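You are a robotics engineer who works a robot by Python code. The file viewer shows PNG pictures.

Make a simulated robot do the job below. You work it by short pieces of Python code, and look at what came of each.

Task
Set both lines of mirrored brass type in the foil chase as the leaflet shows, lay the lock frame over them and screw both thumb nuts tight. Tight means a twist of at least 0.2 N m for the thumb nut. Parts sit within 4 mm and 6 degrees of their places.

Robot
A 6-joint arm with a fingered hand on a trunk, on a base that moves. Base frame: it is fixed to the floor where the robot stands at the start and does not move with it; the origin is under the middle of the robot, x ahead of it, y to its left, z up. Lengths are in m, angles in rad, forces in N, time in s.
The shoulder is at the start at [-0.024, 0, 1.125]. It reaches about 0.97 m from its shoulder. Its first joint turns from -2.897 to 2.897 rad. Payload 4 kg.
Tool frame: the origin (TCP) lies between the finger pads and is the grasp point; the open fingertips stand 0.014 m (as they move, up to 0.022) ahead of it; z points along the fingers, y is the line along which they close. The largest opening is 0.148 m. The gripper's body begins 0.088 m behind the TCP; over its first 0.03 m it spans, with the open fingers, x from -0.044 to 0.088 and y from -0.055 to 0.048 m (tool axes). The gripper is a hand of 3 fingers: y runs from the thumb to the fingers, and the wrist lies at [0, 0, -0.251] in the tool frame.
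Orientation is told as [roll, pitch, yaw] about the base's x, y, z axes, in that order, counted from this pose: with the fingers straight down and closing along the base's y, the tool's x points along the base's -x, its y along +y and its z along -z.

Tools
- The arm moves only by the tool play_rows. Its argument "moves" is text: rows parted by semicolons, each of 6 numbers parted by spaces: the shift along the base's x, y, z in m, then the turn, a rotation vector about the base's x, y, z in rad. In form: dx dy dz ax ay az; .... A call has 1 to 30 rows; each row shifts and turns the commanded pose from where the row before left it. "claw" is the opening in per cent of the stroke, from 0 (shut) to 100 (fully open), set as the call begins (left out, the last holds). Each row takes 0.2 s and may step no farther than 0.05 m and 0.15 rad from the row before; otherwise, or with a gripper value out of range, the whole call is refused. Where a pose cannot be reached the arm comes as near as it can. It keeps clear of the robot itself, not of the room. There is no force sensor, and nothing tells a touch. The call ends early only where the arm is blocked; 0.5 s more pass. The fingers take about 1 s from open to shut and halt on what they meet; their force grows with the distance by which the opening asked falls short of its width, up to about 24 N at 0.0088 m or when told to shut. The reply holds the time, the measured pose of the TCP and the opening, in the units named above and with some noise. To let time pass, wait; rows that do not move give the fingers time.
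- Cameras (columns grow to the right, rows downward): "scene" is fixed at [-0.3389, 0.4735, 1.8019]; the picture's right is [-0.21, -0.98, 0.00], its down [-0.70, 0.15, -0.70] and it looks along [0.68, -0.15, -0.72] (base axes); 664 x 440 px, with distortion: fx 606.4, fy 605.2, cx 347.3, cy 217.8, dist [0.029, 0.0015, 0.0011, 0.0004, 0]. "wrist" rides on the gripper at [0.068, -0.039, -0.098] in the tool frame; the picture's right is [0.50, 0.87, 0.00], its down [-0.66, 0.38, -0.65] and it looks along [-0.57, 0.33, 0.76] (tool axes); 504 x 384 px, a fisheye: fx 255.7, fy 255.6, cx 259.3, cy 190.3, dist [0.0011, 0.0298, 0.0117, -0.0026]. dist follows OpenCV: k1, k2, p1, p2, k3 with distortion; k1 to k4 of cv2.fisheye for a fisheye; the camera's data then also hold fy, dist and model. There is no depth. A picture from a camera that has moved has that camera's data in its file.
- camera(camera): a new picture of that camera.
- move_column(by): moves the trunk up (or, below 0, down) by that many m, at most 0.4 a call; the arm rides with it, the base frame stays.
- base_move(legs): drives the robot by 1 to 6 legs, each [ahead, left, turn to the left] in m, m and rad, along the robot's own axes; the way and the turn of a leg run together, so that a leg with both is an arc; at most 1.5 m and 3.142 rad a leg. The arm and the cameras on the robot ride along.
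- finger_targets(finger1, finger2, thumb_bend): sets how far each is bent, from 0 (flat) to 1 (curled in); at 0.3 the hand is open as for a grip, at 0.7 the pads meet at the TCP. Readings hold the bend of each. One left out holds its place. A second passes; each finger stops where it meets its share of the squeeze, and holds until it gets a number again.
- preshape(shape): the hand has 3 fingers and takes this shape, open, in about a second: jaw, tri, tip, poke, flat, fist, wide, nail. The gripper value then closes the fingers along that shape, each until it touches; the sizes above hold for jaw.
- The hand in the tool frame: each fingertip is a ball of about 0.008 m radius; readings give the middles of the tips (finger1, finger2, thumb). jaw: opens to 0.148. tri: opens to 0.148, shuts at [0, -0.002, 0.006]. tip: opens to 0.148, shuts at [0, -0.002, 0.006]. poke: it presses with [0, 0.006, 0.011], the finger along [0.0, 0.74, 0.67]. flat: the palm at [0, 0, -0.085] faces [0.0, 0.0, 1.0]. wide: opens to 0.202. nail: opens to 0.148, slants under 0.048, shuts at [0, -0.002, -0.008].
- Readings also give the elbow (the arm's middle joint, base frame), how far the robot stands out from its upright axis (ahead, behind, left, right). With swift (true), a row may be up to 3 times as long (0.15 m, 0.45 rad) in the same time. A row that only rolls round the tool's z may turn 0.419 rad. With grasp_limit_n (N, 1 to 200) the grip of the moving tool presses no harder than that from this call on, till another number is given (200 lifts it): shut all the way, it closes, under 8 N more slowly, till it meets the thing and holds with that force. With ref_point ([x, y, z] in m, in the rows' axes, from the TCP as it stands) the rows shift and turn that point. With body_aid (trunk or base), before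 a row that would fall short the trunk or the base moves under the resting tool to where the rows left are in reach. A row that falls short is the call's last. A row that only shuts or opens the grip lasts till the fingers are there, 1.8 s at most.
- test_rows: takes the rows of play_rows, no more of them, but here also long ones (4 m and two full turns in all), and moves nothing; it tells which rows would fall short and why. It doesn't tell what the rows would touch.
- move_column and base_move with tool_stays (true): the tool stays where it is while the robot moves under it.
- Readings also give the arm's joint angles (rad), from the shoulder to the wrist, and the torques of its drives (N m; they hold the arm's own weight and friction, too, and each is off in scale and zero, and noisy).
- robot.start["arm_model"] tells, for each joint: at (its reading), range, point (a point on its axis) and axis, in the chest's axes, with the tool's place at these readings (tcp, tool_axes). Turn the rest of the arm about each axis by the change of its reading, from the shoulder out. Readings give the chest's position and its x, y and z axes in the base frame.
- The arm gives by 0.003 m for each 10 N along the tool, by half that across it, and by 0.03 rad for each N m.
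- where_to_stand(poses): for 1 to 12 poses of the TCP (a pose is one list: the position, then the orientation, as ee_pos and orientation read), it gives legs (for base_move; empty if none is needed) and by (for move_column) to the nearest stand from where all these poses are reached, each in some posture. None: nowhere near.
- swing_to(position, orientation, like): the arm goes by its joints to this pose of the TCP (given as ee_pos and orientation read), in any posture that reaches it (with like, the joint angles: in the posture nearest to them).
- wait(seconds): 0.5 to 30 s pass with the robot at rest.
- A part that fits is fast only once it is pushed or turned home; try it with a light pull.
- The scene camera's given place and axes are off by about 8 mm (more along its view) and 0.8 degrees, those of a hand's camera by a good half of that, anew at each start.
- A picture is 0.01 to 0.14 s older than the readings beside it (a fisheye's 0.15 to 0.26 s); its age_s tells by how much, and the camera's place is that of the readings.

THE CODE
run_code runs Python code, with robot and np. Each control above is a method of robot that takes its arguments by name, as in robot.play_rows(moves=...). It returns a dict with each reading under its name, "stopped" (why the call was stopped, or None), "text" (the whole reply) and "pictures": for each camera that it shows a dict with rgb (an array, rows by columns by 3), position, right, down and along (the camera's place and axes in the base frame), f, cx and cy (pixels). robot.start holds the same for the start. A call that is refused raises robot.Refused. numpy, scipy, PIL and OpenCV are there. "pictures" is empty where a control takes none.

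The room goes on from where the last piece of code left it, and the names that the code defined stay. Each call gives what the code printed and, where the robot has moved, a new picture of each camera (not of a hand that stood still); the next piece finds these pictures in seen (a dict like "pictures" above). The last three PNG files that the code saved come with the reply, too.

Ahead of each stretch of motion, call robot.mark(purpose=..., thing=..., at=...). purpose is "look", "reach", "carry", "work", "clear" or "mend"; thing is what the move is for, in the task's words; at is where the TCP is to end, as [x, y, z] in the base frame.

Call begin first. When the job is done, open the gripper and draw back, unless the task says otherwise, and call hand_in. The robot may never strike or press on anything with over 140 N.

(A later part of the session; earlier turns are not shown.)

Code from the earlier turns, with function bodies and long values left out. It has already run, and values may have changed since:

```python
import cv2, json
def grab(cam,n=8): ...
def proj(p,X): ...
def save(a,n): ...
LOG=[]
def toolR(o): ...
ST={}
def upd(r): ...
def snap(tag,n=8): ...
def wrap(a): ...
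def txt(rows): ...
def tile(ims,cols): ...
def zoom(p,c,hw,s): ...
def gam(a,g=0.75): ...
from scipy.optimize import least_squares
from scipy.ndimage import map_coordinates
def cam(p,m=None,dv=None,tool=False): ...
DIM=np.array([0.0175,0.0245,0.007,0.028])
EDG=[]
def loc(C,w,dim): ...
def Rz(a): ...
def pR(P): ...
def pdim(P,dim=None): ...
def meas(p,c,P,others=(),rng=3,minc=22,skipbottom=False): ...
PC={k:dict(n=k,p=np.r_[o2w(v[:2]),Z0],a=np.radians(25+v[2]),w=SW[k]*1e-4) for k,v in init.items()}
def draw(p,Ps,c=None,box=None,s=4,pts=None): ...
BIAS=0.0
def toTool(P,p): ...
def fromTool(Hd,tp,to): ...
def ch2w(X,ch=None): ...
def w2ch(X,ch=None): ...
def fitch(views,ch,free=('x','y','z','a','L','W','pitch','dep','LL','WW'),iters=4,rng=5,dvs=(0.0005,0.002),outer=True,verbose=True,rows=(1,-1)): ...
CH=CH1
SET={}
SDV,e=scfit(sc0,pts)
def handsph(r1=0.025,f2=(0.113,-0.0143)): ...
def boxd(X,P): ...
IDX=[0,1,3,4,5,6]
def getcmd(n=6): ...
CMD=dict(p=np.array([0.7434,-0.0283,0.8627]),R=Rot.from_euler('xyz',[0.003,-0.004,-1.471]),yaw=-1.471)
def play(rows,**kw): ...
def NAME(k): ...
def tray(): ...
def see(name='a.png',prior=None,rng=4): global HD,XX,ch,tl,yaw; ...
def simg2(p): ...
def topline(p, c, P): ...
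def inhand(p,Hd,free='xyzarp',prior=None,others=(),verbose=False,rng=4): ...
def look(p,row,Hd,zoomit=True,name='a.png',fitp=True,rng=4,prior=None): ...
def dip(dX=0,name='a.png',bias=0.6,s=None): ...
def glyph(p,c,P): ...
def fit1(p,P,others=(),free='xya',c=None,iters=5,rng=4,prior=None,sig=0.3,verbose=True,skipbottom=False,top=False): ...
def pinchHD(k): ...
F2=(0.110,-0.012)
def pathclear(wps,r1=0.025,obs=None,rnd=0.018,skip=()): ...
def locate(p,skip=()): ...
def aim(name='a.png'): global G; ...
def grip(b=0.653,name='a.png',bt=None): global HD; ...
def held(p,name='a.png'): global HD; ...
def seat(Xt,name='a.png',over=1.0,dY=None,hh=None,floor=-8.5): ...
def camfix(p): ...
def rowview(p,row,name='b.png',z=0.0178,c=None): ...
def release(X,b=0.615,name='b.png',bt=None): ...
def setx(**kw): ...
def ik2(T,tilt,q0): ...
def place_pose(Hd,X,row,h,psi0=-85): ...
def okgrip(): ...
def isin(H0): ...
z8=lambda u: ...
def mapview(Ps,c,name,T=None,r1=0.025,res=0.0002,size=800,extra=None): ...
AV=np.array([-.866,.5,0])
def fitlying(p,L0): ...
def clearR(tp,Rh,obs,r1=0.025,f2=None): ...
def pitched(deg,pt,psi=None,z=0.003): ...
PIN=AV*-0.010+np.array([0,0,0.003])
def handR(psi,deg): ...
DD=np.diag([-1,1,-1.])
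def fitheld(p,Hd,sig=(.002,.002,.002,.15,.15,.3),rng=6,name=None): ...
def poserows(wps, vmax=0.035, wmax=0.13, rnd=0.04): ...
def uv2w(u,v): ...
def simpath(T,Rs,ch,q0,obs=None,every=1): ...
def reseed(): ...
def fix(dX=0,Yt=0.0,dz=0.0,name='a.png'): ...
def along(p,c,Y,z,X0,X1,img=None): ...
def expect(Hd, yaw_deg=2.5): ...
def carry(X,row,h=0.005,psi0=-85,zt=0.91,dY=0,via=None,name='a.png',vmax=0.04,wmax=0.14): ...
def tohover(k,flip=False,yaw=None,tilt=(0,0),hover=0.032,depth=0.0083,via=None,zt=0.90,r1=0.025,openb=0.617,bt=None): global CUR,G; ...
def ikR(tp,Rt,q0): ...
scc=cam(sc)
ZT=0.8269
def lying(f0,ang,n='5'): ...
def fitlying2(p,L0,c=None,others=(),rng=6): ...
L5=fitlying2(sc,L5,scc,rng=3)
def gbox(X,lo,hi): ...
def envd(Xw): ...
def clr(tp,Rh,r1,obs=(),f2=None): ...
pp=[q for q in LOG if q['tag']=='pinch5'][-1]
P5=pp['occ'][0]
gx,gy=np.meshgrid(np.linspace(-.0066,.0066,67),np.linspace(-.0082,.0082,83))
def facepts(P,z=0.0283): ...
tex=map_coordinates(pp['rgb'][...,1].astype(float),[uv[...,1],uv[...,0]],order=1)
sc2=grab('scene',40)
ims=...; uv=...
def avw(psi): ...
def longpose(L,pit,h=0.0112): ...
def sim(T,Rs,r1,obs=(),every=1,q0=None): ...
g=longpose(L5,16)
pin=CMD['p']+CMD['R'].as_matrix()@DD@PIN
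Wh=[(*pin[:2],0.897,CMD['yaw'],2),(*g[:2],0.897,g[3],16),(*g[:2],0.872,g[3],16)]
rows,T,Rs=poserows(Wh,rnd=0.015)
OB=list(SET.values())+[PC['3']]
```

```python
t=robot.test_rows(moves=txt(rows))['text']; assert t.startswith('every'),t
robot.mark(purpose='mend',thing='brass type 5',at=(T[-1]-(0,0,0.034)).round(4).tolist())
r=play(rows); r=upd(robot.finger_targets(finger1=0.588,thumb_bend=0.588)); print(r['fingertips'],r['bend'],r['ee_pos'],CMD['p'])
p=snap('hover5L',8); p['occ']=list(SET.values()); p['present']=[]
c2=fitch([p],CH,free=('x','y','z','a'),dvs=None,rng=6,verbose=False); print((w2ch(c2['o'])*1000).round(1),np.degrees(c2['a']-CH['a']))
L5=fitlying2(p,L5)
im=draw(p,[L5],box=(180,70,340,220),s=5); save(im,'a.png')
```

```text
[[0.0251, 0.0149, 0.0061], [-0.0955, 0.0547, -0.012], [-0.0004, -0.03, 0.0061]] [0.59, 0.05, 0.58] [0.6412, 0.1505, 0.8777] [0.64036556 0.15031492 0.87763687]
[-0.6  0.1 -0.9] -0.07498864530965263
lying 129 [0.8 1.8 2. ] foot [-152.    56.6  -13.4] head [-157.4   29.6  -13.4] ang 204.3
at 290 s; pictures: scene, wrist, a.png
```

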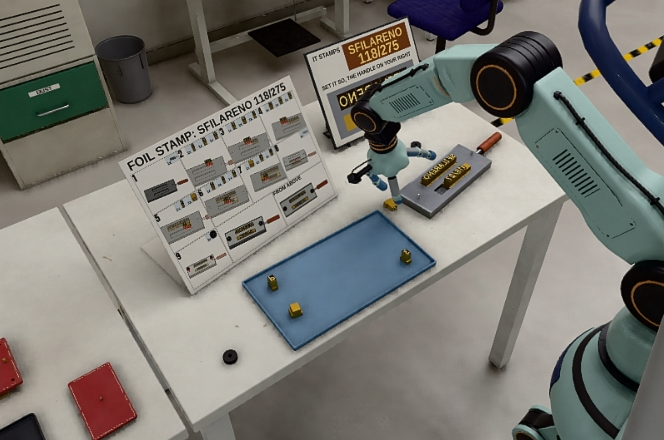

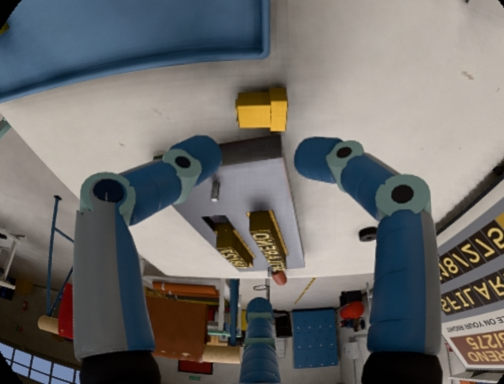

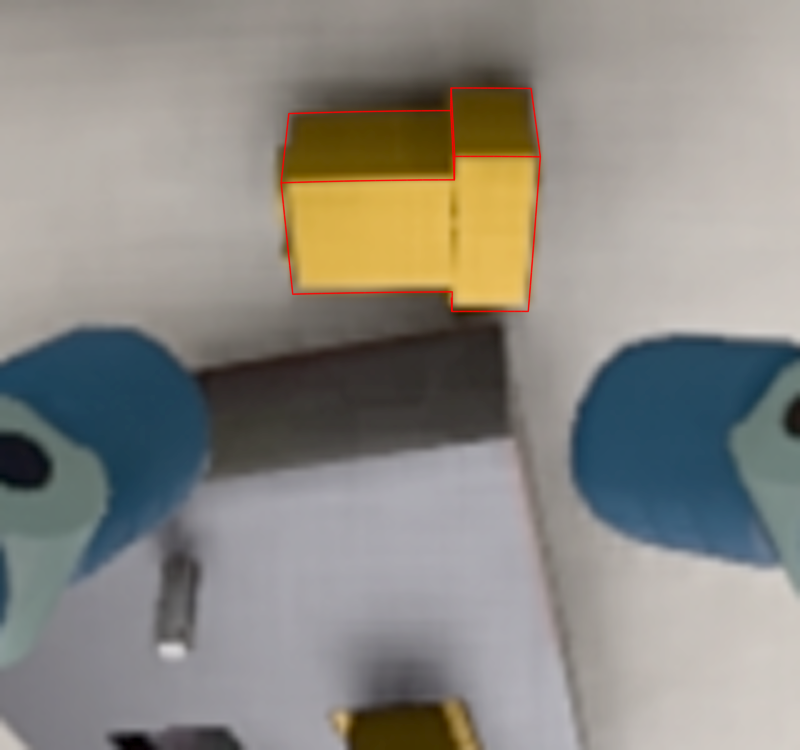

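```python
dv=c2['o']-CH['o']; act=p['tp']; off=act-CMD['p']; print('read-cmd',(off*1000).round(1))
g=longpose(L5,16); g[:2]-=off[:2]; g[2]-=(off[2]-dv[2])*0.7; print(g,np.degrees(g[3]))
ez=pR(L5)[:,2]; LEAN=np.radians(157); psiF=g[3]+wrap(LEAN+np.pi-np.arctan2(ez[1],ez[0]))
fin=uv2w(0.487,-0.205)
Ws=[(*(g[:2]+ez[:2]*0.095),g[2],g[3],16),(*(g[:2]+ez[:2]*0.145+(0.008,-0.012)),g[2],g[3]+0.5,13),(*fin,g[2],psiF,9)]
keep=dict(CMD); CMD['R']=handR(g[3],16); CMD['p']=g[:3]-CMD['R'].as_matrix()@DD@PIN; CMD['yaw']=g[3]
rows,T,Rs=poserows(Ws,vmax=0.016,wmax=0.12,rnd=0.03); q=sim(T,Rs,0.0245,OB,2)
psi2=LEAN+np.pi-np.pi/6-2*np.pi; print('psi2',np.degrees(psi2))
CMD['R']=handR(psi2,4); pt=np.r_[fin+0.006*np.array([np.cos(LEAN+np.pi),np.sin(LEAN+np.pi)]),ZT+0.01]; CMD['p']=pt-CMD['R'].as_matrix()@DD@PIN; CMD['yaw']=psi2
pe=uv2w(0.474,-0.195); q[6]=-0.4; q[4]=0
rows2,T2,Rs2=poserows([(*(pt[:2]+pe)/2,0.856,psi2,35),(*pe,0.852,psi2,74)],wmax=0.11); _=sim(T2,Rs2,0.019,OB,1,q)
CMD.update(keep)
```

```text
read-cmd [0.8 0.2 0.1]
[ 0.63706473  0.1597383   0.83745687 -1.67066776 16.        ] -95.72221181618609
0 [-144.   40.   -4.] [  5.  49.  79. -20.  49.  52.] ch (19.7, 0) stud 40.2 rim (13.8, 0) tab (-0.8, 0) leaf 75.6 (10.7, 'O')
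2 [-149.   17.   -4.] [  5.  46.  85. -22.  46.  54.] ch (20.5, 0) stud 31.8 rim (14.3, 0) tab (-0.8, 0) leaf 92.9 (15.4, 'O')
4 [-155.  -13.   -4.] [  4.  42.  93. -23.  42.  57.] ch (26.5, 0) stud 35.3 rim (13.5, 0) tab (-0.8, 0) leaf 117.9 (27.9, '7')
6 [-160.  -44.   -4.] [  4.  39. 101. -26.  37.  58.] ch (30.2, 1) stud 49.6 rim (14.4, 0) tab (-0.8, 0) leaf 145.8 (41.3, '3')
8 [-161.  -72.   -4.] [  5.  35. 110. -29.  30.  52.] ch (32.2, 1) stud 66.2 rim (15.5, 0) tab (-0.7, 0) leaf 178.6 (40.7, '3')
10 [-157.  -87.   -4.] [  6.  33. 116. -32.  23.  41.] ch (27.0, 1) stud 63.6 rim (17.1, 0) tab (-0.7, 0) leaf 203.3 (39.5, '7')
12 [-151.  -95.   -4.] [  8.  31. 119. -33.  18.  27.] ch (23.2, 1) stud 52.9 rim (20.3, 0) tab (-0.6, 0) leaf 222.4 (32.4, '7')
14 [-145. -100.   -4.] [ 10.  31. 121. -30.  13.   9.] ch (22.0, 1) stud 38.5 rim (24.9, 0) tab (-0.6, 0) leaf 232.1 (34.0, '7')
16 [-139. -103.   -4.] [ 13.  30. 122. -18.  10. -18.] ch (20.9, 1) stud 22.2 rim (31.5, 0) tab (-0.6, 0) leaf 215.3 (29.4, 'O')
18 [-132. -106.   -5.] [ 15.  30. 123.   2.   9. -53.] ch (19.9, 1) stud 6.1 rim (40.1, 0) tab (-0.5, 0) leaf 199.7 (31.9, 'O')
20 [-126. -109.   -5.] [ 18.  30. 123.  21.  10. -87.] ch (18.9, 1) stud -2.2 rim (51.3, 0) tab (-0.5, 0) leaf 187.6 (44.3, 'O')
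22 [-120. -112.   -5.] [  20.   30.  122.   30.   13. -112.] ch (18.0, 1) stud 8.1 rim (64.7, 0) tab (-0.5, 0) leaf 180.9 (61.4, 'O')
24 [-114. -116.   -5.] [  22.   31.  121.   33.   16. -129.] ch (23.4, 1) stud 26.7 rim (53.8, 1) tab (-0.5, 0) leaf 181.4 (80.4, 'O')
26 [-108. -120.   -5.] [  24.   31.  120.   33.   19. -142.] ch (32.6, 1) stud 44.2 rim (44.4, 1) tab (-0.4, 0) leaf 188.2 (89.1, '7')
27 [-107. -120.   -5.] [  24.   31.  120.   32.   19. -144.] ch (34.6, 1) stud 47.9 rim (42.9, 1) tab (-0.4, 0) leaf 190.3 (87.7, '7')
psi2 -53.000000000000014
0 [ -89. -120.   -6.] [ 21.  32. 116.   0.  21. -21.] ch (11.0, 1) stud 86.2 rim (76.8, 0) tab (-0.7, 0) leaf 256.5 (25.0, '/')
1 [ -90. -121.   -4.] [ 19.  31. 119.  -7.  18. -13.] ch (18.1, 1) stud 89.2 rim (75.1, 0) tab (1.2, 0) leaf 257.8 (26.8, '/')
2 [ -92. -123.    1.] [ 17.  30. 123. -32.  13.  14.] ch (33.3, 1) stud 93.7 rim (71.7, 0) tab (4.8, 0) leaf 260.4 (34.9, '2')
3 [ -94. -124.    5.] [ 14.  28. 127. -71.  12.  55.] ch (48.8, 1) stud 97.4 rim (68.3, 0) tab (8.5, 0) leaf 262.9 (46.5, '2')
4 [ -97. -126.   10.] [ 11.  28. 130. -98.  17.  85.] ch (53.4, 0) stud 100.2 rim (64.6, 2) tab (11.7, 0) leaf 265.3 (59.4, '7')
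5 [ -99. -128.   13.] [   8.   28.  133. -110.   25.  100.] ch (55.3, 0) stud 102.2 rim (56.1, 2) tab (14.0, 0) leaf 267.2 (72.0, '7')
6 [-101. -129.   15.] [   5.   30.  135. -116.   33.  109.] ch (56.9, 0) stud 103.8 rim (47.6, 2) tab (15.5, 0) leaf 268.9 (81.2, '3')
7 [-103. -131.   16.] [   2.   32.  137. -118.   41.  116.] ch (58.2, 0) stud 105.0 rim (39.7, 2) tab (16.3, 0) leaf 270.2 (77.1, '3')
8 [-106. -133.   17.] [  -2.   35.  138. -119.   50.  121.] ch (59.3, 0) stud 106.2 rim (32.9, 2) tab (16.4, 0) leaf 271.3 (73.2, '3')
9 [-108. -134.   17.] [  -5.   39.  138. -118.   58.  125.] ch (60.3, 0) stud 107.4 rim (28.3, 2) tab (16.0, 0) leaf 272.1 (69.4, '3')
10 [-110. -136.   17.] [  -7.   43.  138. -117.   66.  128.] ch (61.3, 0) stud 108.6 rim (26.6, 2) tab (15.4, 0) leaf 272.8 (65.8, '3')
11 [-112. -138.   16.] [  -9.   48.  136. -114.   73.  131.] ch (62.3, 0) stud 109.7 rim (26.6, 2) tab (14.8, 0) leaf 273.3 (63.2, '3')
12 [-114. -139.   16.] [ -11.   52.  135. -112.   78.  133.] ch (63.1, 0) stud 110.6 rim (23.9, 2) tab (11.8, 0) leaf 273.6 (61.8, '3')
13 [-115. -139.   16.] [ -12.   53.  134. -112.   81.  134.] ch (63.5, 0) stud 111.0 rim (20.8, 2) tab (9.6, 0) leaf 273.8 (61.4, '3')
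at 290 s; pictures: none, as the robot has not moved
```

```python
fin=uv2w(0.505,-0.185); psiF=g[3]+np.radians(46)
Ws=[(*(g[:2]+ez[:2]*0.10),g[2],g[3],16),(*fin,g[2],psiF,16)]
keep=dict(CMD); CMD['R']=handR(g[3],16); CMD['p']=g[:3]-CMD['R'].as_matrix()@DD@PIN; CMD['yaw']=g[3]
rows,T,Rs=poserows(Ws,vmax=0.016,wmax=0.12,rnd=0.03); q=sim(T,Rs,0.0245,OB,2)
aF=np.arctan2(ez[1],ez[0])+np.radians(46); psi2=aF-np.pi/6; print('psi2',np.degrees(psi2))
CMD['R']=handR(psi2,4); pt=np.r_[fin+0.006*np.array([np.cos(aF),np.sin(aF)]),ZT+0.01]; CMD['p']=pt-CMD['R'].as_matrix()@DD@PIN; CMD['yaw']=psi2
q[6]=1.0; q[4]=0; psiS=np.radians(-53)
rows2,T2,Rs2=poserows([(*(pt[:2]),0.846,psi2+0.1,10),(*(pt[:2]+pe)/2,0.856,np.radians(-95),40),(*pe,0.853,psiS,72)],wmax=0.11,rnd=0.01); _=sim(T2,Rs2,0.019,OB,1,q)
CMD.update(keep)
```

```text
0 [-144.   40.   -4.] [  5.  49.  79. -20.  49.  52.] ch (19.7, 0) stud 40.2 rim (13.8, 0) tab (-0.8, 0) leaf 75.6 (10.7, 'O')
2 [-149.   17.   -4.] [  5.  46.  85. -22.  46.  54.] ch (20.4, 0) stud 31.8 rim (14.3, 0) tab (-0.8, 0) leaf 92.8 (15.3, 'O')
4 [-155.  -13.   -4.] [  4.  42.  93. -23.  42.  56.] ch (26.5, 0) stud 35.2 rim (13.5, 0) tab (-0.8, 0) leaf 117.6 (27.8, '7')
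6 [-159.  -43.   -4.] [  4.  39. 101. -26.  38.  59.] ch (30.7, 1) stud 48.3 rim (15.3, 0) tab (-0.8, 0) leaf 145.2 (41.4, '7')
8 [-149.  -69.   -4.] [  5.  36. 109. -31.  30.  53.] ch (25.9, 0) stud 56.5 rim (23.0, 0) tab (-0.8, 0) leaf 175.7 (38.7, '3')
10 [-134.  -82.   -4.] [  8.  33. 115. -38.  23.  44.] ch (18.9, 0) stud 62.5 rim (32.0, 0) tab (-0.8, 0) leaf 199.5 (27.2, '7')
12 [-120.  -95.   -4.] [ 11.  32. 120. -45.  16.  36.] ch (23.4, 0) stud 72.7 rim (42.1, 0) tab (-0.8, 0) leaf 224.8 (19.2, '7')
14 [-112. -102.   -4.] [ 13.  31. 122. -49.  13.  31.] ch (29.3, 1) stud 74.0 rim (47.9, 0) tab (-0.8, 0) leaf 239.6 (16.5, '7')
psi2 -139.7222118161861
0 [-110. -120.   -6.] [ 18.  34. 113.  -2.  29.  70.] ch (24.8, 0) stud 56.0 rim (60.8, 0) tab (-0.7, 0) leaf 206.6 (63.4, '7')
1 [-110. -120.   -3.] [ 17.  34. 112.  -5.  31.  72.] ch (25.1, 0) stud 53.8 rim (62.0, 0) tab (2.6, 0) leaf 204.6 (65.2, '7')
2 [-109. -120.    2.] [ 15.  34. 110. -11.  35.  75.] ch (25.5, 0) stud 50.3 rim (63.2, 0) tab (6.8, 0) leaf 201.7 (69.4, '7')
3 [-109. -120.    5.] [ 13.  34. 109. -16.  38.  76.] ch (25.5, 0) stud 47.9 rim (63.3, 0) tab (8.9, 0) leaf 200.5 (74.3, '7')
4 [-109. -121.    7.] [ 11.  35. 108. -22.  40.  78.] ch (25.5, 0) stud 46.7 rim (63.3, 0) tab (10.6, 0) leaf 201.1 (71.0, '3')
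5 [-109. -122.    9.] [  9.  35. 108. -27.  42.  79.] ch (25.6, 0) stud 46.5 rim (58.5, 2) tab (12.0, 0) leaf 203.4 (59.7, '3')
6 [-108. -123.   11.] [  8.  36. 109. -32.  44.  81.] ch (25.9, 0) stud 47.7 rim (52.5, 2) tab (13.2, 0) leaf 207.5 (48.2, '3')
7 [-109. -124.   13.] [  6.  36. 109. -38.  45.  83.] ch (26.4, 0) stud 50.5 rim (46.5, 2) tab (14.3, 0) leaf 213.1 (36.9, '3')
8 [-109. -124.   14.] [  4.  36. 110. -44.  46.  85.] ch (27.0, 0) stud 54.5 rim (40.4, 2) tab (15.2, 0) leaf 220.0 (26.3, '3')
9 [-109. -125.   15.] [  2.  37. 112. -50.  47.  88.] ch (28.7, 0) stud 59.5 rim (34.2, 2) tab (15.9, 0) leaf 227.0 (17.4, '3')
10 [-109. -126.   16.] [ -0.  37. 114. -56.  48.  91.] ch (31.2, 0) stud 65.5 rim (27.6, 2) tab (16.4, 0) leaf 228.4 (9.2, '3')
11 [-110. -127.   17.] [ -2.  38. 116. -62.  49.  95.] ch (34.4, 0) stud 72.0 rim (20.6, 2) tab (16.8, 0) leaf 230.7 (3.3, '3')
12 [-110. -129.   17.] [ -4.  38. 118. -69.  51.  99.] ch (38.2, 0) stud 79.1 rim (13.0, 2) tab (16.9, 0) leaf 233.9 (3.9, '3')
13 [-111. -130.   18.] [ -6.  39. 120. -76.  53. 104.] ch (42.2, 0) stud 86.5 rim (0.8, 2) tab (11.8, 2) leaf 237.9 (11.1, '3')
14 [-111. -131.   18.] [ -7.  40. 123. -82.  55. 109.] ch (46.4, 0) stud 92.8 rim (-8.9, 2) tab (3.1, 2) leaf 242.5 (22.1, '3')
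15 [-112. -132.   18.] [ -9.  42. 126. -89.  58. 114.] ch (50.4, 0) stud 98.1 rim (-12.4, 2) tab (-3.3, 2) leaf 247.9 (33.0, '3')
16 [-113. -134.   17.] [-10.  44. 128. -95.  62. 119.] ch (54.2, 0) stud 102.5 rim (-5.7, 2) tab (-2.6, 2) leaf 253.7 (44.5, '3')
17 [-113. -136.   17.] [ -11.   46.  131. -101.   67.  124.] ch (57.8, 0) stud 105.9 rim (4.6, 2) tab (4.0, 2) leaf 260.0 (51.4, '3')
18 [-114. -137.   17.] [ -11.   48.  133. -107.   72.  129.] ch (60.8, 0) stud 108.4 rim (15.0, 2) tab (13.1, 2) leaf 266.6 (56.3, '3')
19 [-114. -139.   17.] [ -11.   50.  135. -111.   76.  132.] ch (62.8, 0) stud 110.2 rim (23.6, 2) tab (13.7, 0) leaf 271.6 (60.0, '3')
20 [-114. -139.   17.] [ -11.   52.  135. -112.   78.  133.] ch (63.5, 0) stud 111.0 rim (24.4, 2) tab (12.4, 0) leaf 274.0 (61.8, '3')
at 290 s; pictures: none, as the robot has not moved
```

```python
rows,T,Rs=poserows([tuple(g)],vmax=0.016)
robot.mark(purpose='mend',thing='brass type 5',at=T[-1].round(4).tolist())
r=play(rows); print(r['ee_pos'],CMD['p'])
r=upd(robot.finger_targets(finger1=0.623,thumb_bend=0.623)); print(r['fingertips'],r['bend'],r['width'])
p=snap('pinch5L',8); p['occ']=list(SET.values()); p['present']=[]
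c2=fitch([p],CH,free=('x','y','z','a'),dvs=None,rng=6,verbose=False); print((w2ch(c2['o'])*1000).round(1))
L5=fitlying2(p,L5); HL=toTool(L5,p); print('pinch in piece',((AV*-0.0122+(0,0,.003)-HL['p'])@HL['R']*1000).round(1))
save(draw(p,[L5],box=(190,90,330,210),s=5),'a.png')
```

```text
[0.6415, 0.1531, 0.8433] [0.64067556 0.15172492 0.84310687]
[[0.0208, 0.0134, 0.0064], [-0.0955, 0.0547, -0.012], [0.0004, -0.0231, 0.0067]] [0.61, 0.05, 0.62] 0.0261
[-2.3  0.6  0.2]
lying 108 [ 1.   0.2 -2.6] foot [-151.6   57.5  -13.4] head [-157.7   30.7  -13.4] ang 202.8
pinch in piece [ 3.6  1.  14.7]
at 292 s; pictures: scene, wrist, a.png
```

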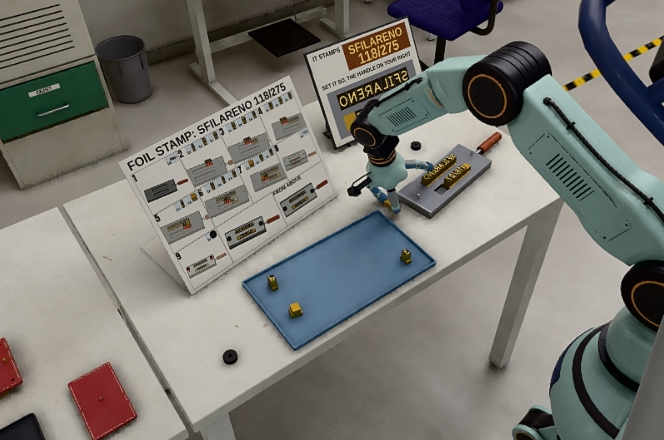

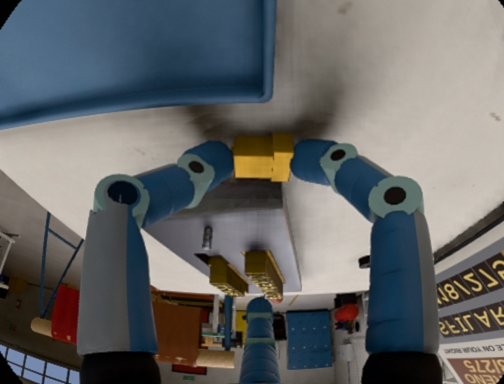

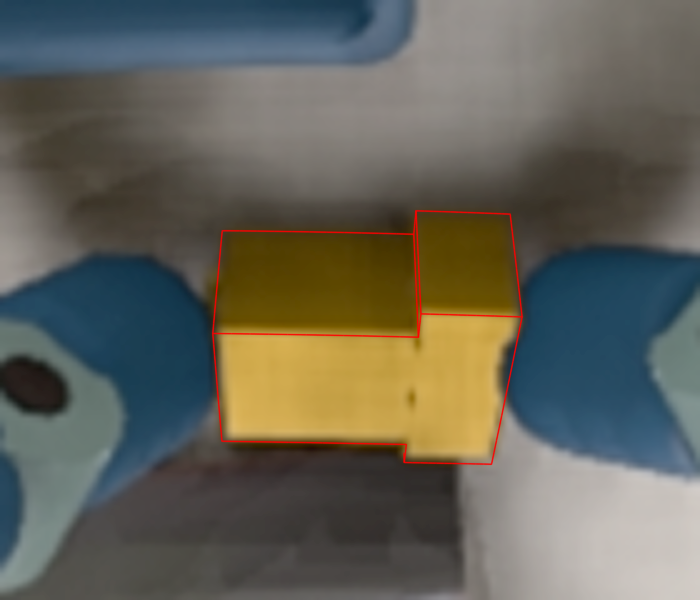

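```python
fin=uv2w(0.513,-0.18); psiF=g[3]+np.radians(38)
Ws=[(*(g[:2]+ez[:2]*0.10),g[2]+0.0004,g[3],16),(*fin,g[2]+0.0004,psiF,15)]
rows,T,Rs=poserows(Ws,vmax=0.015,wmax=0.11,rnd=0.03); q=sim(T,Rs,0.0245,OB,3)
t=robot.test_rows(moves=txt(rows))['text']; assert t.startswith('every'),t
robot.mark(purpose='mend',thing='brass type 5',at=T[-1].round(4).tolist())
r=play(rows+[np.zeros(6)]*2); print(r['ee_pos'],CMD['p'],r['orientation'],r['bend'])
p=snap('slid5L',8)
Q=fromTool(HL,p['tp'],p['to']); e_=pR(Q)[:,2]; L5=fitlying2(p,lying(Q['p'],np.arctan2(e_[1],e_[0])))
save(draw(p,[L5],box=(190,90,330,210),s=5),'a.png')
```

```text
0 [-144.   40.   -4.] [  5.  49.  79. -20.  49.  52.] ch (19.7, 0) stud 40.2 rim (13.8, 0) tab (-0.8, 0) leaf 75.6 (10.7, 'O')
3 [-151.    5.   -4.] [  5.  44.  89. -22.  44.  55.] ch (22.8, 0) stud 31.0 rim (13.1, 0) tab (-0.7, 0) leaf 102.4 (23.7, 'O')
6 [-159.  -36.   -3.] [  4.  40.  99. -25.  39.  58.] ch (29.9, 1) stud 46.3 rim (14.6, 0) tab (-0.5, 0) leaf 138.5 (38.6, '7')
9 [-145.  -71.   -3.] [  6.  35. 110. -31.  29.  51.] ch (22.8, 0) stud 55.7 rim (26.0, 0) tab (-0.4, 0) leaf 179.1 (36.8, '7')
12 [-123.  -88.   -4.] [ 10.  33. 117. -38.  20.  36.] ch (16.1, 0) stud 64.1 rim (40.8, 0) tab (-0.4, 0) leaf 211.4 (21.1, '7')
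14 [-114.  -94.   -4.] [ 12.  32. 119. -39.  17.  30.] ch (20.5, 0) stud 69.8 rim (46.5, 0) tab (-0.3, 0) leaf 224.2 (17.6, '7')
[0.5488, 0.0498, 0.8454] [0.54888556 0.04932492 0.84337687] [0.132, -0.224, -1.019] [0.62, 0.05, 0.63]
lying 105 [ 2.6 -1.9 -9.3] foot [-127.   -84.4  -13.4] head [-117.5 -110.2  -13.4] ang 235.6
at 296 s; pictures: scene, wrist, a.png
```

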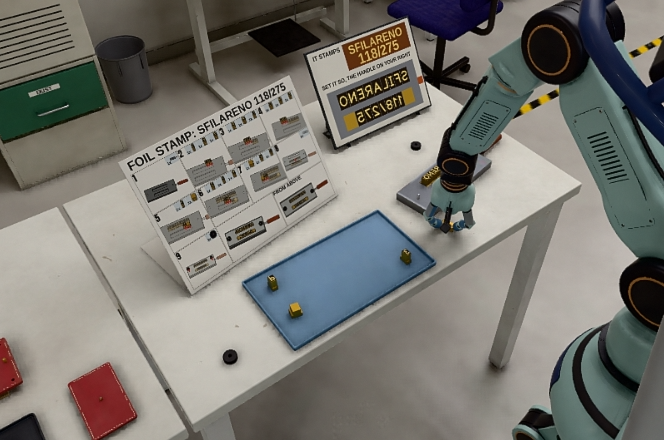

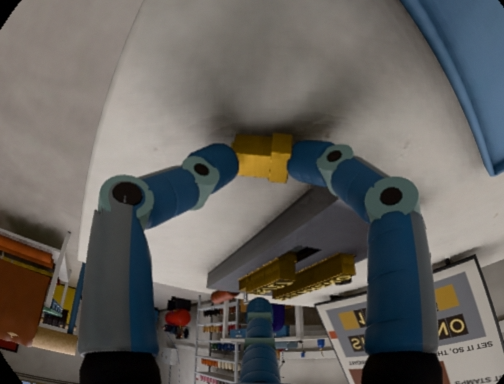

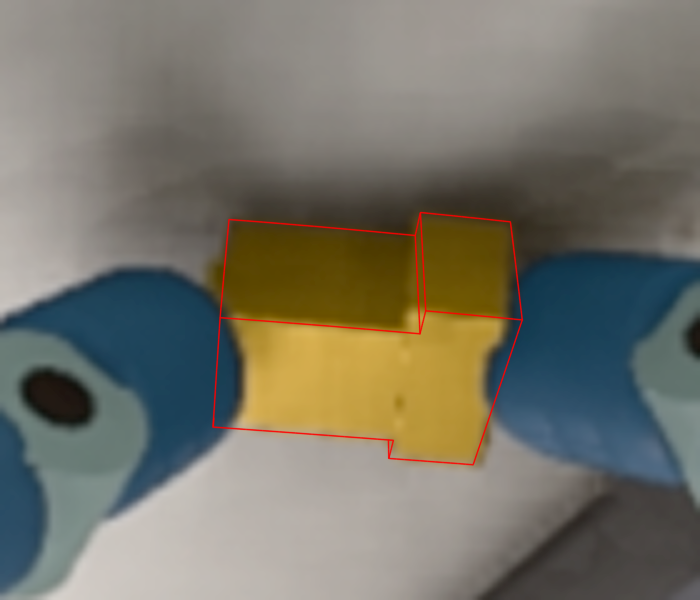

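```python
robot.mark(purpose='mend',thing='brass type 5',at=ST['ee_pos'])
r=upd(robot.finger_targets(finger1=0.598,thumb_bend=0.598))
p=snap('rel5L',8); L5=fitlying2(p,L5)
def crosspose(L,h=0.0098,s=0.0195,pit=4):
    ez=pR(L)[:,2]; ang=np.arctan2(ez[1],ez[0]); psi=np.radians(-150)+wrap(ang-np.pi/6-np.radians(-150))
    return np.r_[(L['p']+ez*s)[:2],ZT+h,psi,pit]
g2=crosspose(L5); pin=CMD['p']+CMD['R'].as_matrix()@DD@PIN
rows,T,Rs=poserows([(*pin[:2],0.860,CMD['yaw'],12),(*g2[:2],0.866,g2[3],4),(*g2[:2],0.862,g2[3],4)],rnd=0.008,wmax=0.14); q=sim(T,Rs,0.029,OB+[L5],2)
t=robot.test_rows(moves=txt(rows))['text']; assert t.startswith('every'),t
robot.mark(purpose='mend',thing='brass type 5',at=(T[-1]-(0,0,0.025)).round(4).tolist())
r=play(rows+[np.zeros(6)]*2); print(r['ee_pos'],CMD['p'],r['orientation'],r['bend'])
p=snap('hover5L2',8); L5=fitlying2(p,L5)
p['occ']=list(SET.values()); p['present']=[]
c2=fitch([p],CH,free=('x','y','z','a'),dvs=None,rng=6,verbose=False); print((w2ch(c2['o'])*1000).round(1))
save(draw(p,[L5],box=(190,70,330,190),s=5),'a.png')
```

```text
lying 153 [-4.4  2.9 10.2] foot [-131.9  -86.3  -13.4] head [-119.9 -111.1  -13.4] ang 241.5
0 [-114.  -94.   -4.] [ 12.  32. 119. -39.  17.  30.] ch (19.7, 0) stud 69.0 rim (46.3, 0) tab (-0.8, 0) leaf 224.2 (1.0, '5')
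2 [-114.  -96.   16.] [ 13.  30. 116. -23.  22.  21.] ch (18.6, 0) stud 65.0 rim (62.4, 0) tab (19.4, 0) leaf 224.5 (9.8, '5')
4 [-113.  -99.   19.] [ 13.  30. 114. -18.  27.  31.] ch (16.8, 0) stud 57.6 rim (70.8, 0) tab (22.6, 0) leaf 220.4 (11.9, '5')
6 [-113. -102.   20.] [ 14.  31. 112. -14.  30.  41.] ch (17.4, 0) stud 51.6 rim (79.5, 0) tab (24.3, 0) leaf 220.6 (12.5, '5')
8 [-114. -106.   21.] [ 15.  31. 111. -10.  32.  52.] ch (19.6, 0) stud 49.0 rim (74.7, 0) tab (25.5, 0) leaf 225.4 (13.8, '5')
10 [-116. -109.   21.] [ 16.  31. 111.  -6.  34.  62.] ch (23.2, 0) stud 51.8 rim (69.3, 0) tab (26.5, 0) leaf 216.5 (16.1, '5')
12 [-118. -111.   22.] [ 16.  31. 111.  -2.  34.  73.] ch (28.0, 0) stud 58.7 rim (65.2, 0) tab (27.1, 0) leaf 209.4 (17.9, '5')
14 [-119. -113.   19.] [ 17.  31. 112.  -1.  33.  79.] ch (29.7, 0) stud 62.5 rim (62.2, 0) tab (24.3, 0) leaf 206.9 (16.4, '5')
[0.5311, 0.043, 0.8666] [0.53114556 0.04252492 0.86569687] [0.038, -0.058, -2.593] [0.59, 0.05, 0.59]
lying 145 [ 5.  -1.   1.5] foot [-128.2  -82.9  -13.4] head [-115.8 -107.4  -13.4] ang 242.3
[-1.9 -1.   7.8]
at 300 s; pictures: scene, wrist, a.png
```

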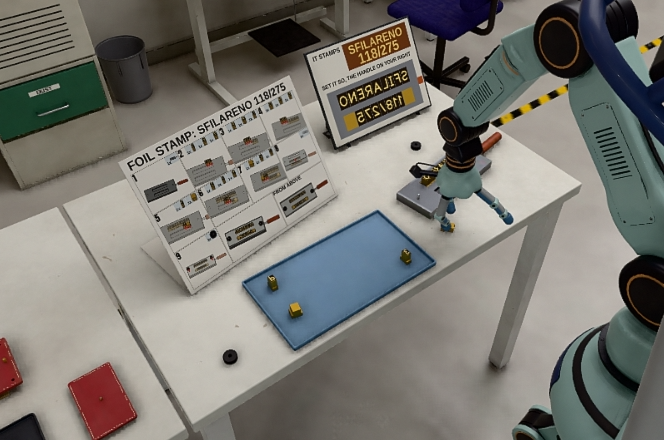

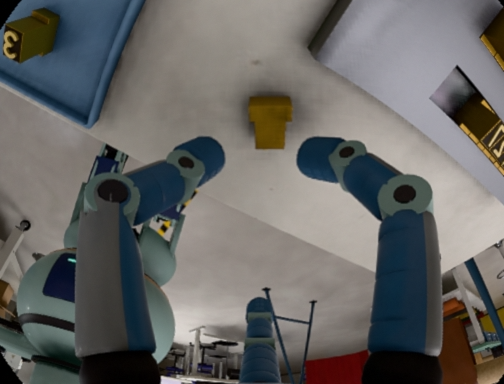

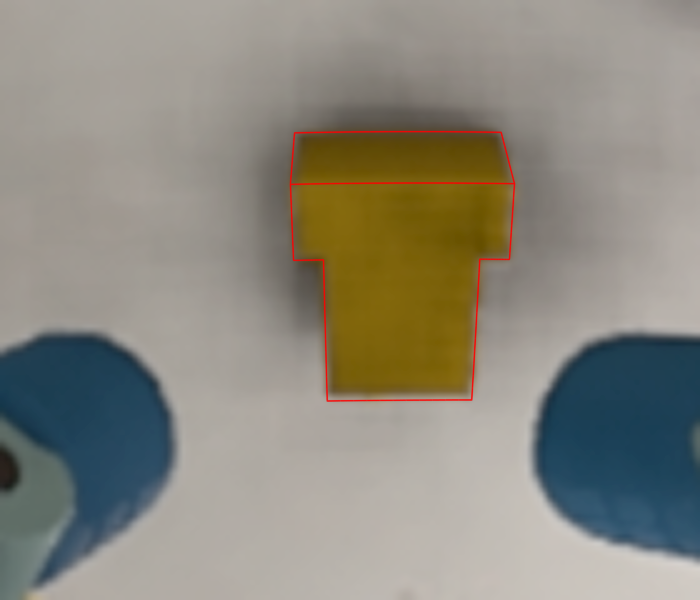

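```python
def fitly3(p,L0,rng=4):
    c=cam(p); a0=np.arctan2(*pR(L0)[1::-1,2])
    def mk(v): Q=lying(L0['p']+(v[0]*1e-3,v[1]*1e-3,0),a0+v[2]*0.01); Q['p'][2]+=v[3]*1e-3; return Q
    v=np.zeros(4)
    for it in range(6):
        C,uv,N=meas(p,c,mk(v),(),rng=rng if it<3 else 2)
        def f(v):
            Q=mk(v); e=(((proj(c,loc(C,Q['w'],pdim(Q))@pR(Q).T+Q['p'])-uv)*N).sum(1)+BIAS)/0.4; return np.sign(e)*np.sqrt(2*np.log1p(e*e/2))
        v=least_squares(f,v).x
    print(len(C),v.round(2),(w2ch(mk(v)['p'])*1000).round(1)); return mk(v)
print(BIAS); La=fitly3(p,L5)
pr=LOG[-2]; Lb=fitlying2(pr,L5); Lc=fitly3(pr,Lb)
sc=grab('scene',8); sc['dv']=SDV
save(tile([draw(pr,[Lb],box=(190,90,330,210),s=4),draw(sc,[L5],c=cam(sc),box=(430,210,465,240),s=16)],2),'a.png')
print(p['tp'],pr['tp'],[ (t,round(float(x[2]-q_['tp'][2]),4)) for t,q_ in (('h',p),('r',pr)) for x in [cam(q_)['position']]])
```

```text
-0.0791665131010887
141 [-0.33 -0.95 -0.38 -2.22] [-127.6  -83.7  -15.6]
lying 153 [-5.   1.  -1.5] foot [-131.9  -86.3  -13.4] head [-119.9 -111.1  -13.4] ang 241.5
155 [ 2.26 -0.76 -0.   -2.55] [-130.   -84.9  -16. ]
[0.5311 0.043  0.8666] [0.5495 0.0504 0.8427] [('h', 0.0921), ('r', 0.0741)]
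at 300 s; pictures: a.png
```

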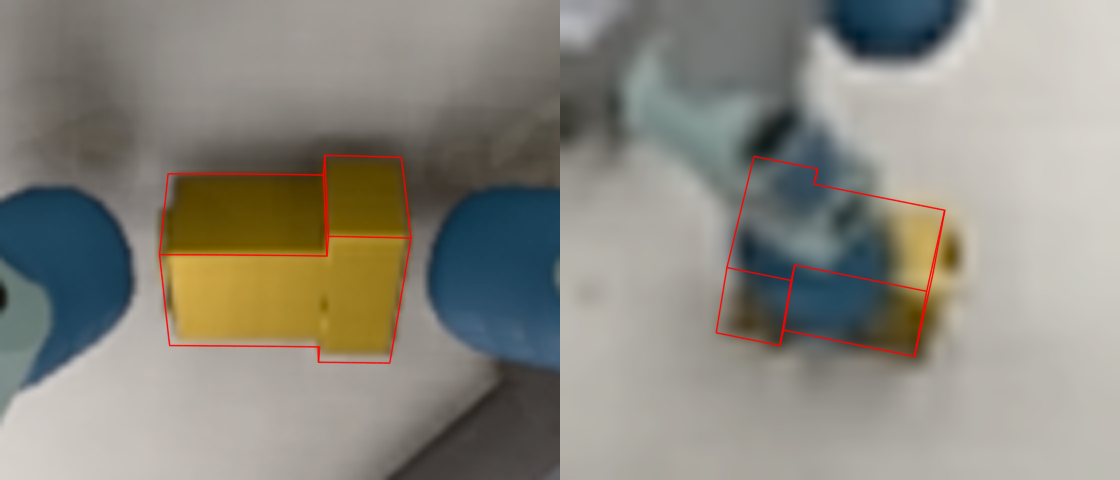

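```python
L_=lying(ch2w((-0.152,0.0566,-0.0134)),np.radians(204))
for tag in('hover5L','pinch5L'):
    q_=[q for q in LOG if q['tag']==tag][-1]; fitly3(q_,L_)
for tag in('hoverNL2','slidNL'):
    q_=[q for q in LOG if q['tag']==tag][-1]; print(tag,q_['tp'],q_.get('dv'))
c_,t_=getcmd(8); print(c_,CMD['p'])
print(np.mean([robot.camera(camera='wrist')['pictures']['wrist']['position'] for i in range(6)],0),p['position'])
```

```text
131 [-0.33  0.69  0.62  0.94] [-152.8   56.7  -12.5]
108 [-0.15  2.01 -1.48  2.02] [-153.7   57.7  -11.4]
hoverNL2 [0.4363 0.3213 0.8722] [ 9.92782380e-04  6.35544796e-04  1.37750888e-03  2.29394408e-04
 -6.29044216e-05 -7.51308297e-05]
slidNL [0.4293 0.3028 0.8443] [-0.00051457 -0.00072154  0.00041082 -0.00038429 -0.00131677  0.00027504]
[0.53160841 0.04415677 0.8665303 ] [0.53114556 0.04252492 0.86569687]
[0.5713 0.119  0.9583] [0.5713 0.119  0.9583]
at 300 s; pictures: scene, wrist
```

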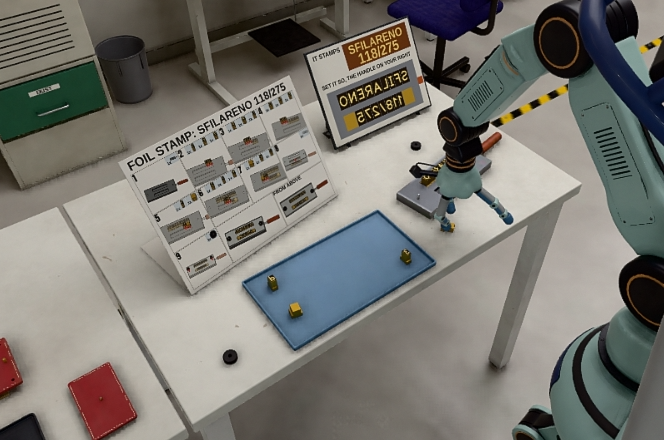

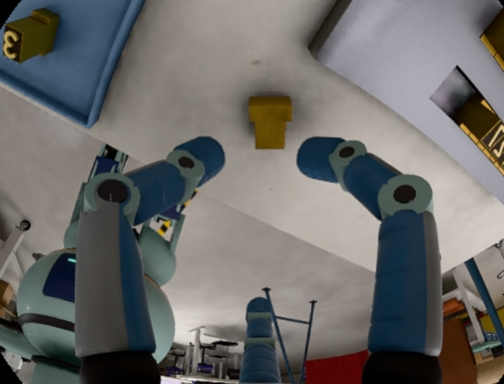

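```python
L5=La; ez=pR(L5)[:,2]; tgt=L5['p']+ez*0.0192+(0,0,0.0034); Rn=toolR(ST['orientation'])
dy=wrap(np.arctan2(ez[1],ez[0])-np.arctan2(*(Rn@AV)[1::-1])); d=tgt-(p['tp']+Rn@PIN); print((d*1000).round(1),np.degrees(dy))
pin=CMD['p']+CMD['R'].as_matrix()@DD@PIN; psi2=g2[3]+dy
rows,T,Rs=poserows([(*(pin+d),psi2,4)],vmax=0.014)
robot.mark(purpose='mend',thing='brass type 5',at=T[-1].round(4).tolist())
r=play(rows); print(r['ee_pos'],CMD['p'])
r=upd(robot.finger_targets(finger1=0.658,thumb_bend=0.658)); print(r['fingertips'],r['bend'],r['width'])
p=snap('pinch5L2',8); L5b=fitly3(p,dict(L5)); HD=toTool(L5b,p); print('pinch in piece',((PIN-HD['p'])@HD['R']*1000).round(1))
save(draw(p,[L5b],box=(190,90,330,210),s=5),'a.png')
```

```text
[  5.   -2.3 -28.2] 0.6326200250274439
[0.537, 0.0412, 0.8366] [0.53625556 0.04017492 0.83745687]
[[0.0155, 0.0102, 0.0058], [-0.0955, 0.0547, -0.012], [0.0004, -0.0183, 0.0062]] [0.64, 0.05, 0.65] 0.0168
110 [-0.1  -0.68  5.21 -3.09] [-127.1  -84.2  -16.5]
pinch in piece [ 2.8  0.5 17.8]
at 303 s; pictures: scene, wrist, a.png
```

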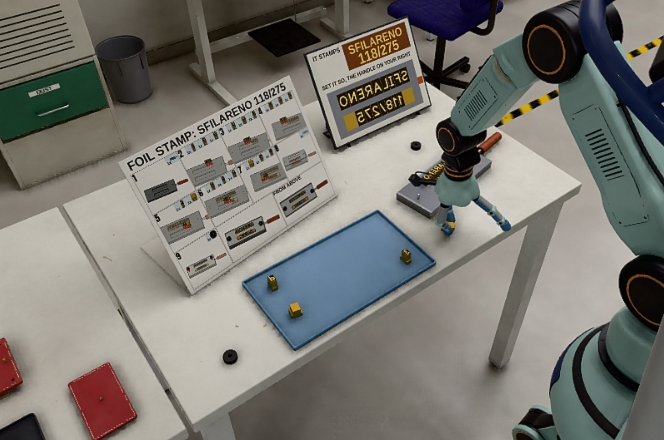

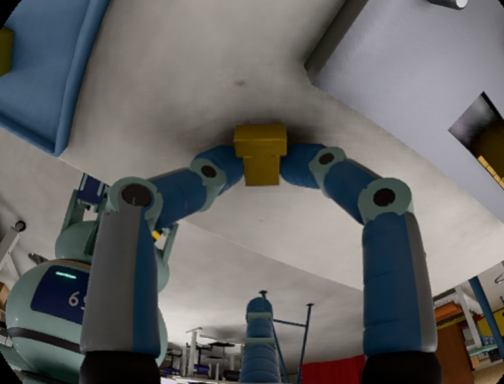

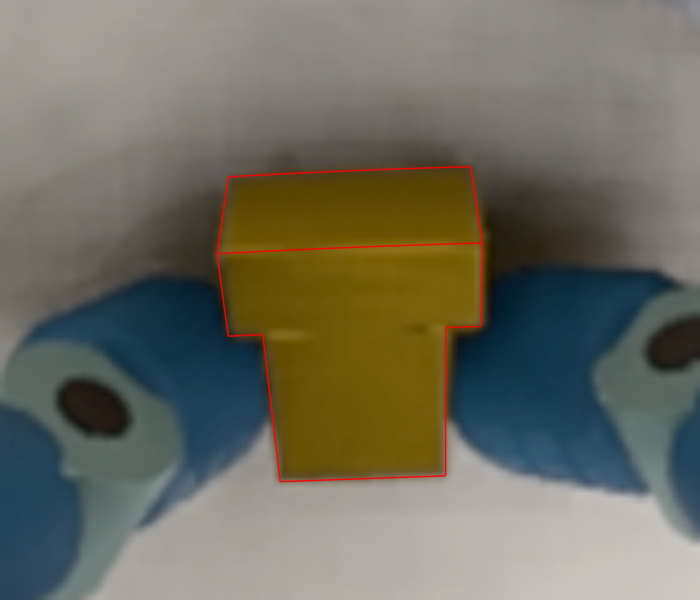

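```python
pin=CMD['p']+CMD['R'].as_matrix()@DD@PIN; pe=uv2w(0.476,-0.205); psiS=np.radians(-52)
W2=[(*pin[:2],pin[2]+0.007,psi2+0.06,8),(*(0.4*pin[:2]+0.6*pe),0.849,np.radians(-74),27),(*pe,0.851,psiS,76)]
rows,T,Rs=poserows(W2,wmax=0.12,rnd=0.008); q=sim(T,Rs,0.019,OB,1)
print(robot.test_rows(moves=txt(rows))['text'])
```

```text
0 [-114. -110.   -9.] [ 17.  35. 111.  -1.  30.  79.] ch (17.1, 0) stud 50.2 rim (52.6, 0) tab (-3.8, 0) leaf 192.2 (57.0, '7')
1 [-114. -110.   -5.] [ 16.  35. 109.  -4.  33.  80.] ch (17.6, 0) stud 47.5 rim (54.3, 0) tab (0.3, 0) leaf 189.4 (58.8, '7')
2 [-113. -111.   -2.] [ 15.  35. 108.  -8.  35.  78.] ch (17.5, 0) stud 43.7 rim (56.3, 0) tab (2.9, 0) leaf 189.3 (62.8, '7')
3 [-111. -112.   -0.] [ 14.  35. 108. -12.  36.  76.] ch (17.5, 0) stud 41.3 rim (58.2, 0) tab (4.2, 0) leaf 191.9 (67.0, 'O')
4 [-110. -113.    1.] [ 13.  35. 108. -15.  37.  74.] ch (17.8, 0) stud 40.2 rim (60.3, 0) tab (5.1, 0) leaf 196.3 (69.7, 'O')
5 [-109. -114.    2.] [ 12.  35. 109. -19.  37.  72.] ch (18.3, 0) stud 40.5 rim (62.8, 0) tab (5.9, 0) leaf 202.5 (71.3, '3')
6 [-107. -115.    3.] [ 11.  35. 110. -24.  36.  70.] ch (19.3, 0) stud 42.0 rim (62.8, 2) tab (6.6, 0) leaf 210.4 (62.3, '3')
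7 [-106. -116.    4.] [ 11.  34. 111. -28.  35.  69.] ch (20.8, 0) stud 45.2 rim (60.3, 2) tab (7.3, 0) leaf 219.7 (54.5, '3')
8 [-105. -117.    5.] [ 10.  34. 113. -34.  34.  69.] ch (22.6, 0) stud 49.9 rim (57.8, 2) tab (8.1, 0) leaf 225.6 (48.8, '3')
9 [-105. -119.    6.] [  9.  33. 115. -40.  32.  69.] ch (25.0, 0) stud 55.8 rim (55.2, 2) tab (8.8, 0) leaf 227.4 (45.3, '3')
10 [-104. -120.    7.] [  8.  32. 117. -47.  31.  72.] ch (28.3, 0) stud 62.7 rim (51.6, 2) tab (9.5, 0) leaf 230.0 (41.7, '3')
11 [-104. -121.    8.] [  6.  32. 120. -57.  31.  77.] ch (32.1, 0) stud 70.2 rim (46.0, 2) tab (10.1, 0) leaf 233.6 (39.2, '3')
12 [-103. -123.    9.] [  4.  32. 122. -69.  32.  85.] ch (36.3, 0) stud 78.1 rim (38.5, 2) tab (10.7, 0) leaf 237.8 (38.7, '3')
13 [-103. -124.   10.] [  2.  33. 125. -80.  34.  94.] ch (40.6, 0) stud 85.4 rim (29.0, 2) tab (11.2, 0) leaf 242.4 (40.2, '3')
14 [-103. -126.   11.] [  0.  34. 128. -90.  39. 102.] ch (44.7, 0) stud 91.4 rim (18.9, 2) tab (11.6, 0) leaf 247.3 (44.1, '3')
15 [-103. -128.   12.] [ -2.  36. 130. -98.  44. 110.] ch (48.4, 0) stud 96.2 rim (10.8, 2) tab (11.9, 0) leaf 252.1 (49.8, '3')
16 [-104. -130.   13.] [  -4.   38.  132. -104.   51.  117.] ch (51.7, 0) stud 99.9 rim (6.7, 2) tab (12.1, 0) leaf 256.6 (57.0, '3')
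17 [-104. -132.   13.] [  -6.   41.  133. -108.   59.  122.] ch (54.9, 0) stud 102.9 rim (8.4, 2) tab (10.3, 2) leaf 261.1 (62.9, '3')
18 [-104. -134.   14.] [  -8.   45.  134. -110.   67.  127.] ch (57.9, 0) stud 105.5 rim (15.2, 2) tab (11.7, 2) leaf 265.8 (62.5, '3')
19 [-105. -137.   14.] [  -9.   50.  135. -112.   75.  131.] ch (60.7, 0) stud 107.9 rim (23.1, 2) tab (12.6, 0) leaf 270.5 (63.6, '3')
20 [-105. -139.   14.] [ -10.   53.  135. -114.   81.  134.] ch (62.6, 0) stud 109.6 rim (23.5, 2) tab (8.6, 0) leaf 274.0 (65.7, '3')
21 [-105. -139.   15.] [ -10.   55.  135. -114.   84.  136.] ch (63.4, 0) stud 110.4 rim (22.7, 2) tab (6.7, 0) leaf 275.6 (67.0, '3')
every row is in reach
fingertips at the last pose, as now bent (base frame): [[0.528, 0.031, 0.852], [0.532, 0.012, 0.972], [0.516, 0.001, 0.852]]
at 303 s; pictures: scene, wrist
```

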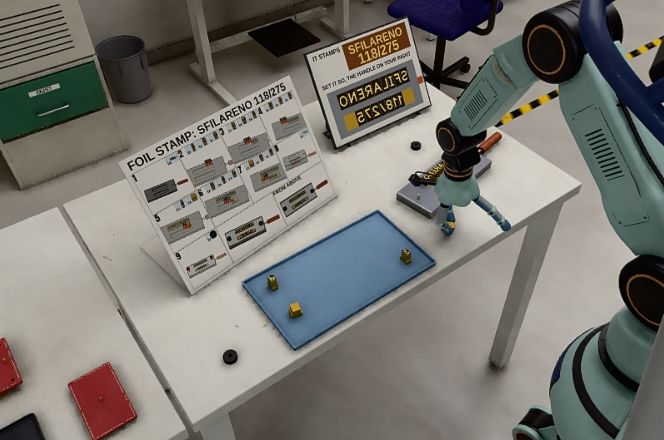

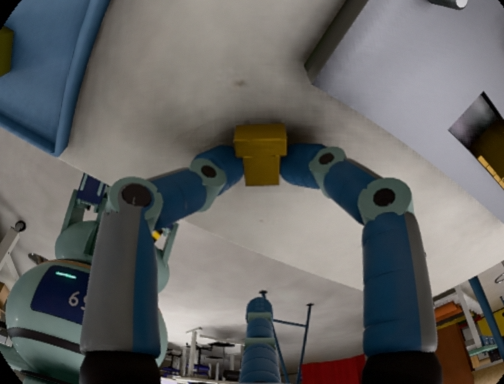

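```python
W2=[(*pin[:2],pin[2]+0.007,psi2+0.06,8),(*(0.35*pin[:2]+0.65*pe),0.849,np.radians(-68),28),(*pe,0.851,psiS,75)]
rows,T,Rs=poserows(W2,wmax=0.115,rnd=0.008); q=sim(T,Rs,0.019,OB,4)
t=robot.test_rows(moves=txt(rows))['text']; assert t.startswith('every'),t
robot.mark(purpose='mend',thing='brass type 5',at=T[-1].round(4).tolist())
r=play(rows+[np.zeros(6)]*2); print(r['ee_pos'],CMD['p'],r['orientation'],np.degrees(r['joint angles']).round(0),r['bend'])
p=snap('pitch5L',8); HD=fitheld(p,HD,name='a.png'); sc=grab('scene',6); sc['dv']=SDV
Rh=toolR(ST['orientation']); zc=Rh@HD['R'][:,2]; print('piece raised by',np.degrees(np.arcsin(zc[2])),'b',Rh@HD['R'][:,1])
V=loc(np.array([e[0] for e in EDG]),HD['w'],DIM)@(Rh@HD['R']).T+Rh@HD['p']+ST['ee_pos']; print('lowest',np.sort(V[:,2])[:6]-ZT)
Q=fromTool(HD,p['tp'],p['to']); u_=proj(cam(sc),Q['p'][None])[0].astype(int)
save(draw(sc,[Q],c=cam(sc),box=(u_[0]-40,u_[1]-40,u_[0]+40,u_[1]+40),s=10),'b.png')
```

```text
0 [-114. -110.   -9.] [ 17.  35. 111.  -1.  30.  79.] ch (17.1, 0) stud 50.2 rim (52.6, 0) tab (-3.8, 0) leaf 192.2 (57.0, '7')
4 [-110. -113.    1.] [ 14.  35. 108. -15.  37.  74.] ch (17.7, 0) stud 40.3 rim (60.0, 0) tab (4.9, 0) leaf 195.8 (69.2, 'O')
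8 [-106. -117.    4.] [ 10.  34. 113. -32.  34.  68.] ch (21.9, 0) stud 48.4 rim (58.8, 2) tab (7.5, 0) leaf 225.4 (50.5, '3')
12 [-103. -122.    8.] [  6.  32. 121. -61.  29.  77.] ch (34.7, 0) stud 74.8 rim (46.0, 2) tab (10.0, 0) leaf 236.6 (43.4, '3')
16 [-103. -129.   12.] [  -1.   35.  132. -103.   43.  112.] ch (50.7, 0) stud 98.6 rim (16.7, 2) tab (11.8, 0) leaf 256.0 (58.2, '3')
20 [-104. -137.   14.] [  -9.   49.  135. -114.   74.  131.] ch (61.2, 0) stud 108.2 rim (24.7, 2) tab (12.8, 0) leaf 271.6 (65.7, '3')
22 [-105. -139.   15.] [ -10.   54.  135. -114.   83.  135.] ch (63.4, 0) stud 110.4 rim (23.9, 2) tab (7.7, 0) leaf 275.7 (67.5, '3')
[0.5177, 0.0179, 0.8624] [0.51775556 0.01533492 0.86140687] [1.075, -0.987, -1.529] [ -10.   54.    0.  135. -114.   82.  135.] [0.64, 0.05, 0.66]
held fit 87 [ 0.1  0.6  0.6  1.1 -5.6  2. ] pinch in piece [ 3.4  1.1 17.6]
piece raised by 67.16819246169027 b [-0.30995721 -0.94119033  0.13448899]
lowest [0.00354552 0.00354552 0.00661091 0.00661091 0.00834326 0.01140865]
at 308 s; pictures: scene, wrist, a.png, b.png
```

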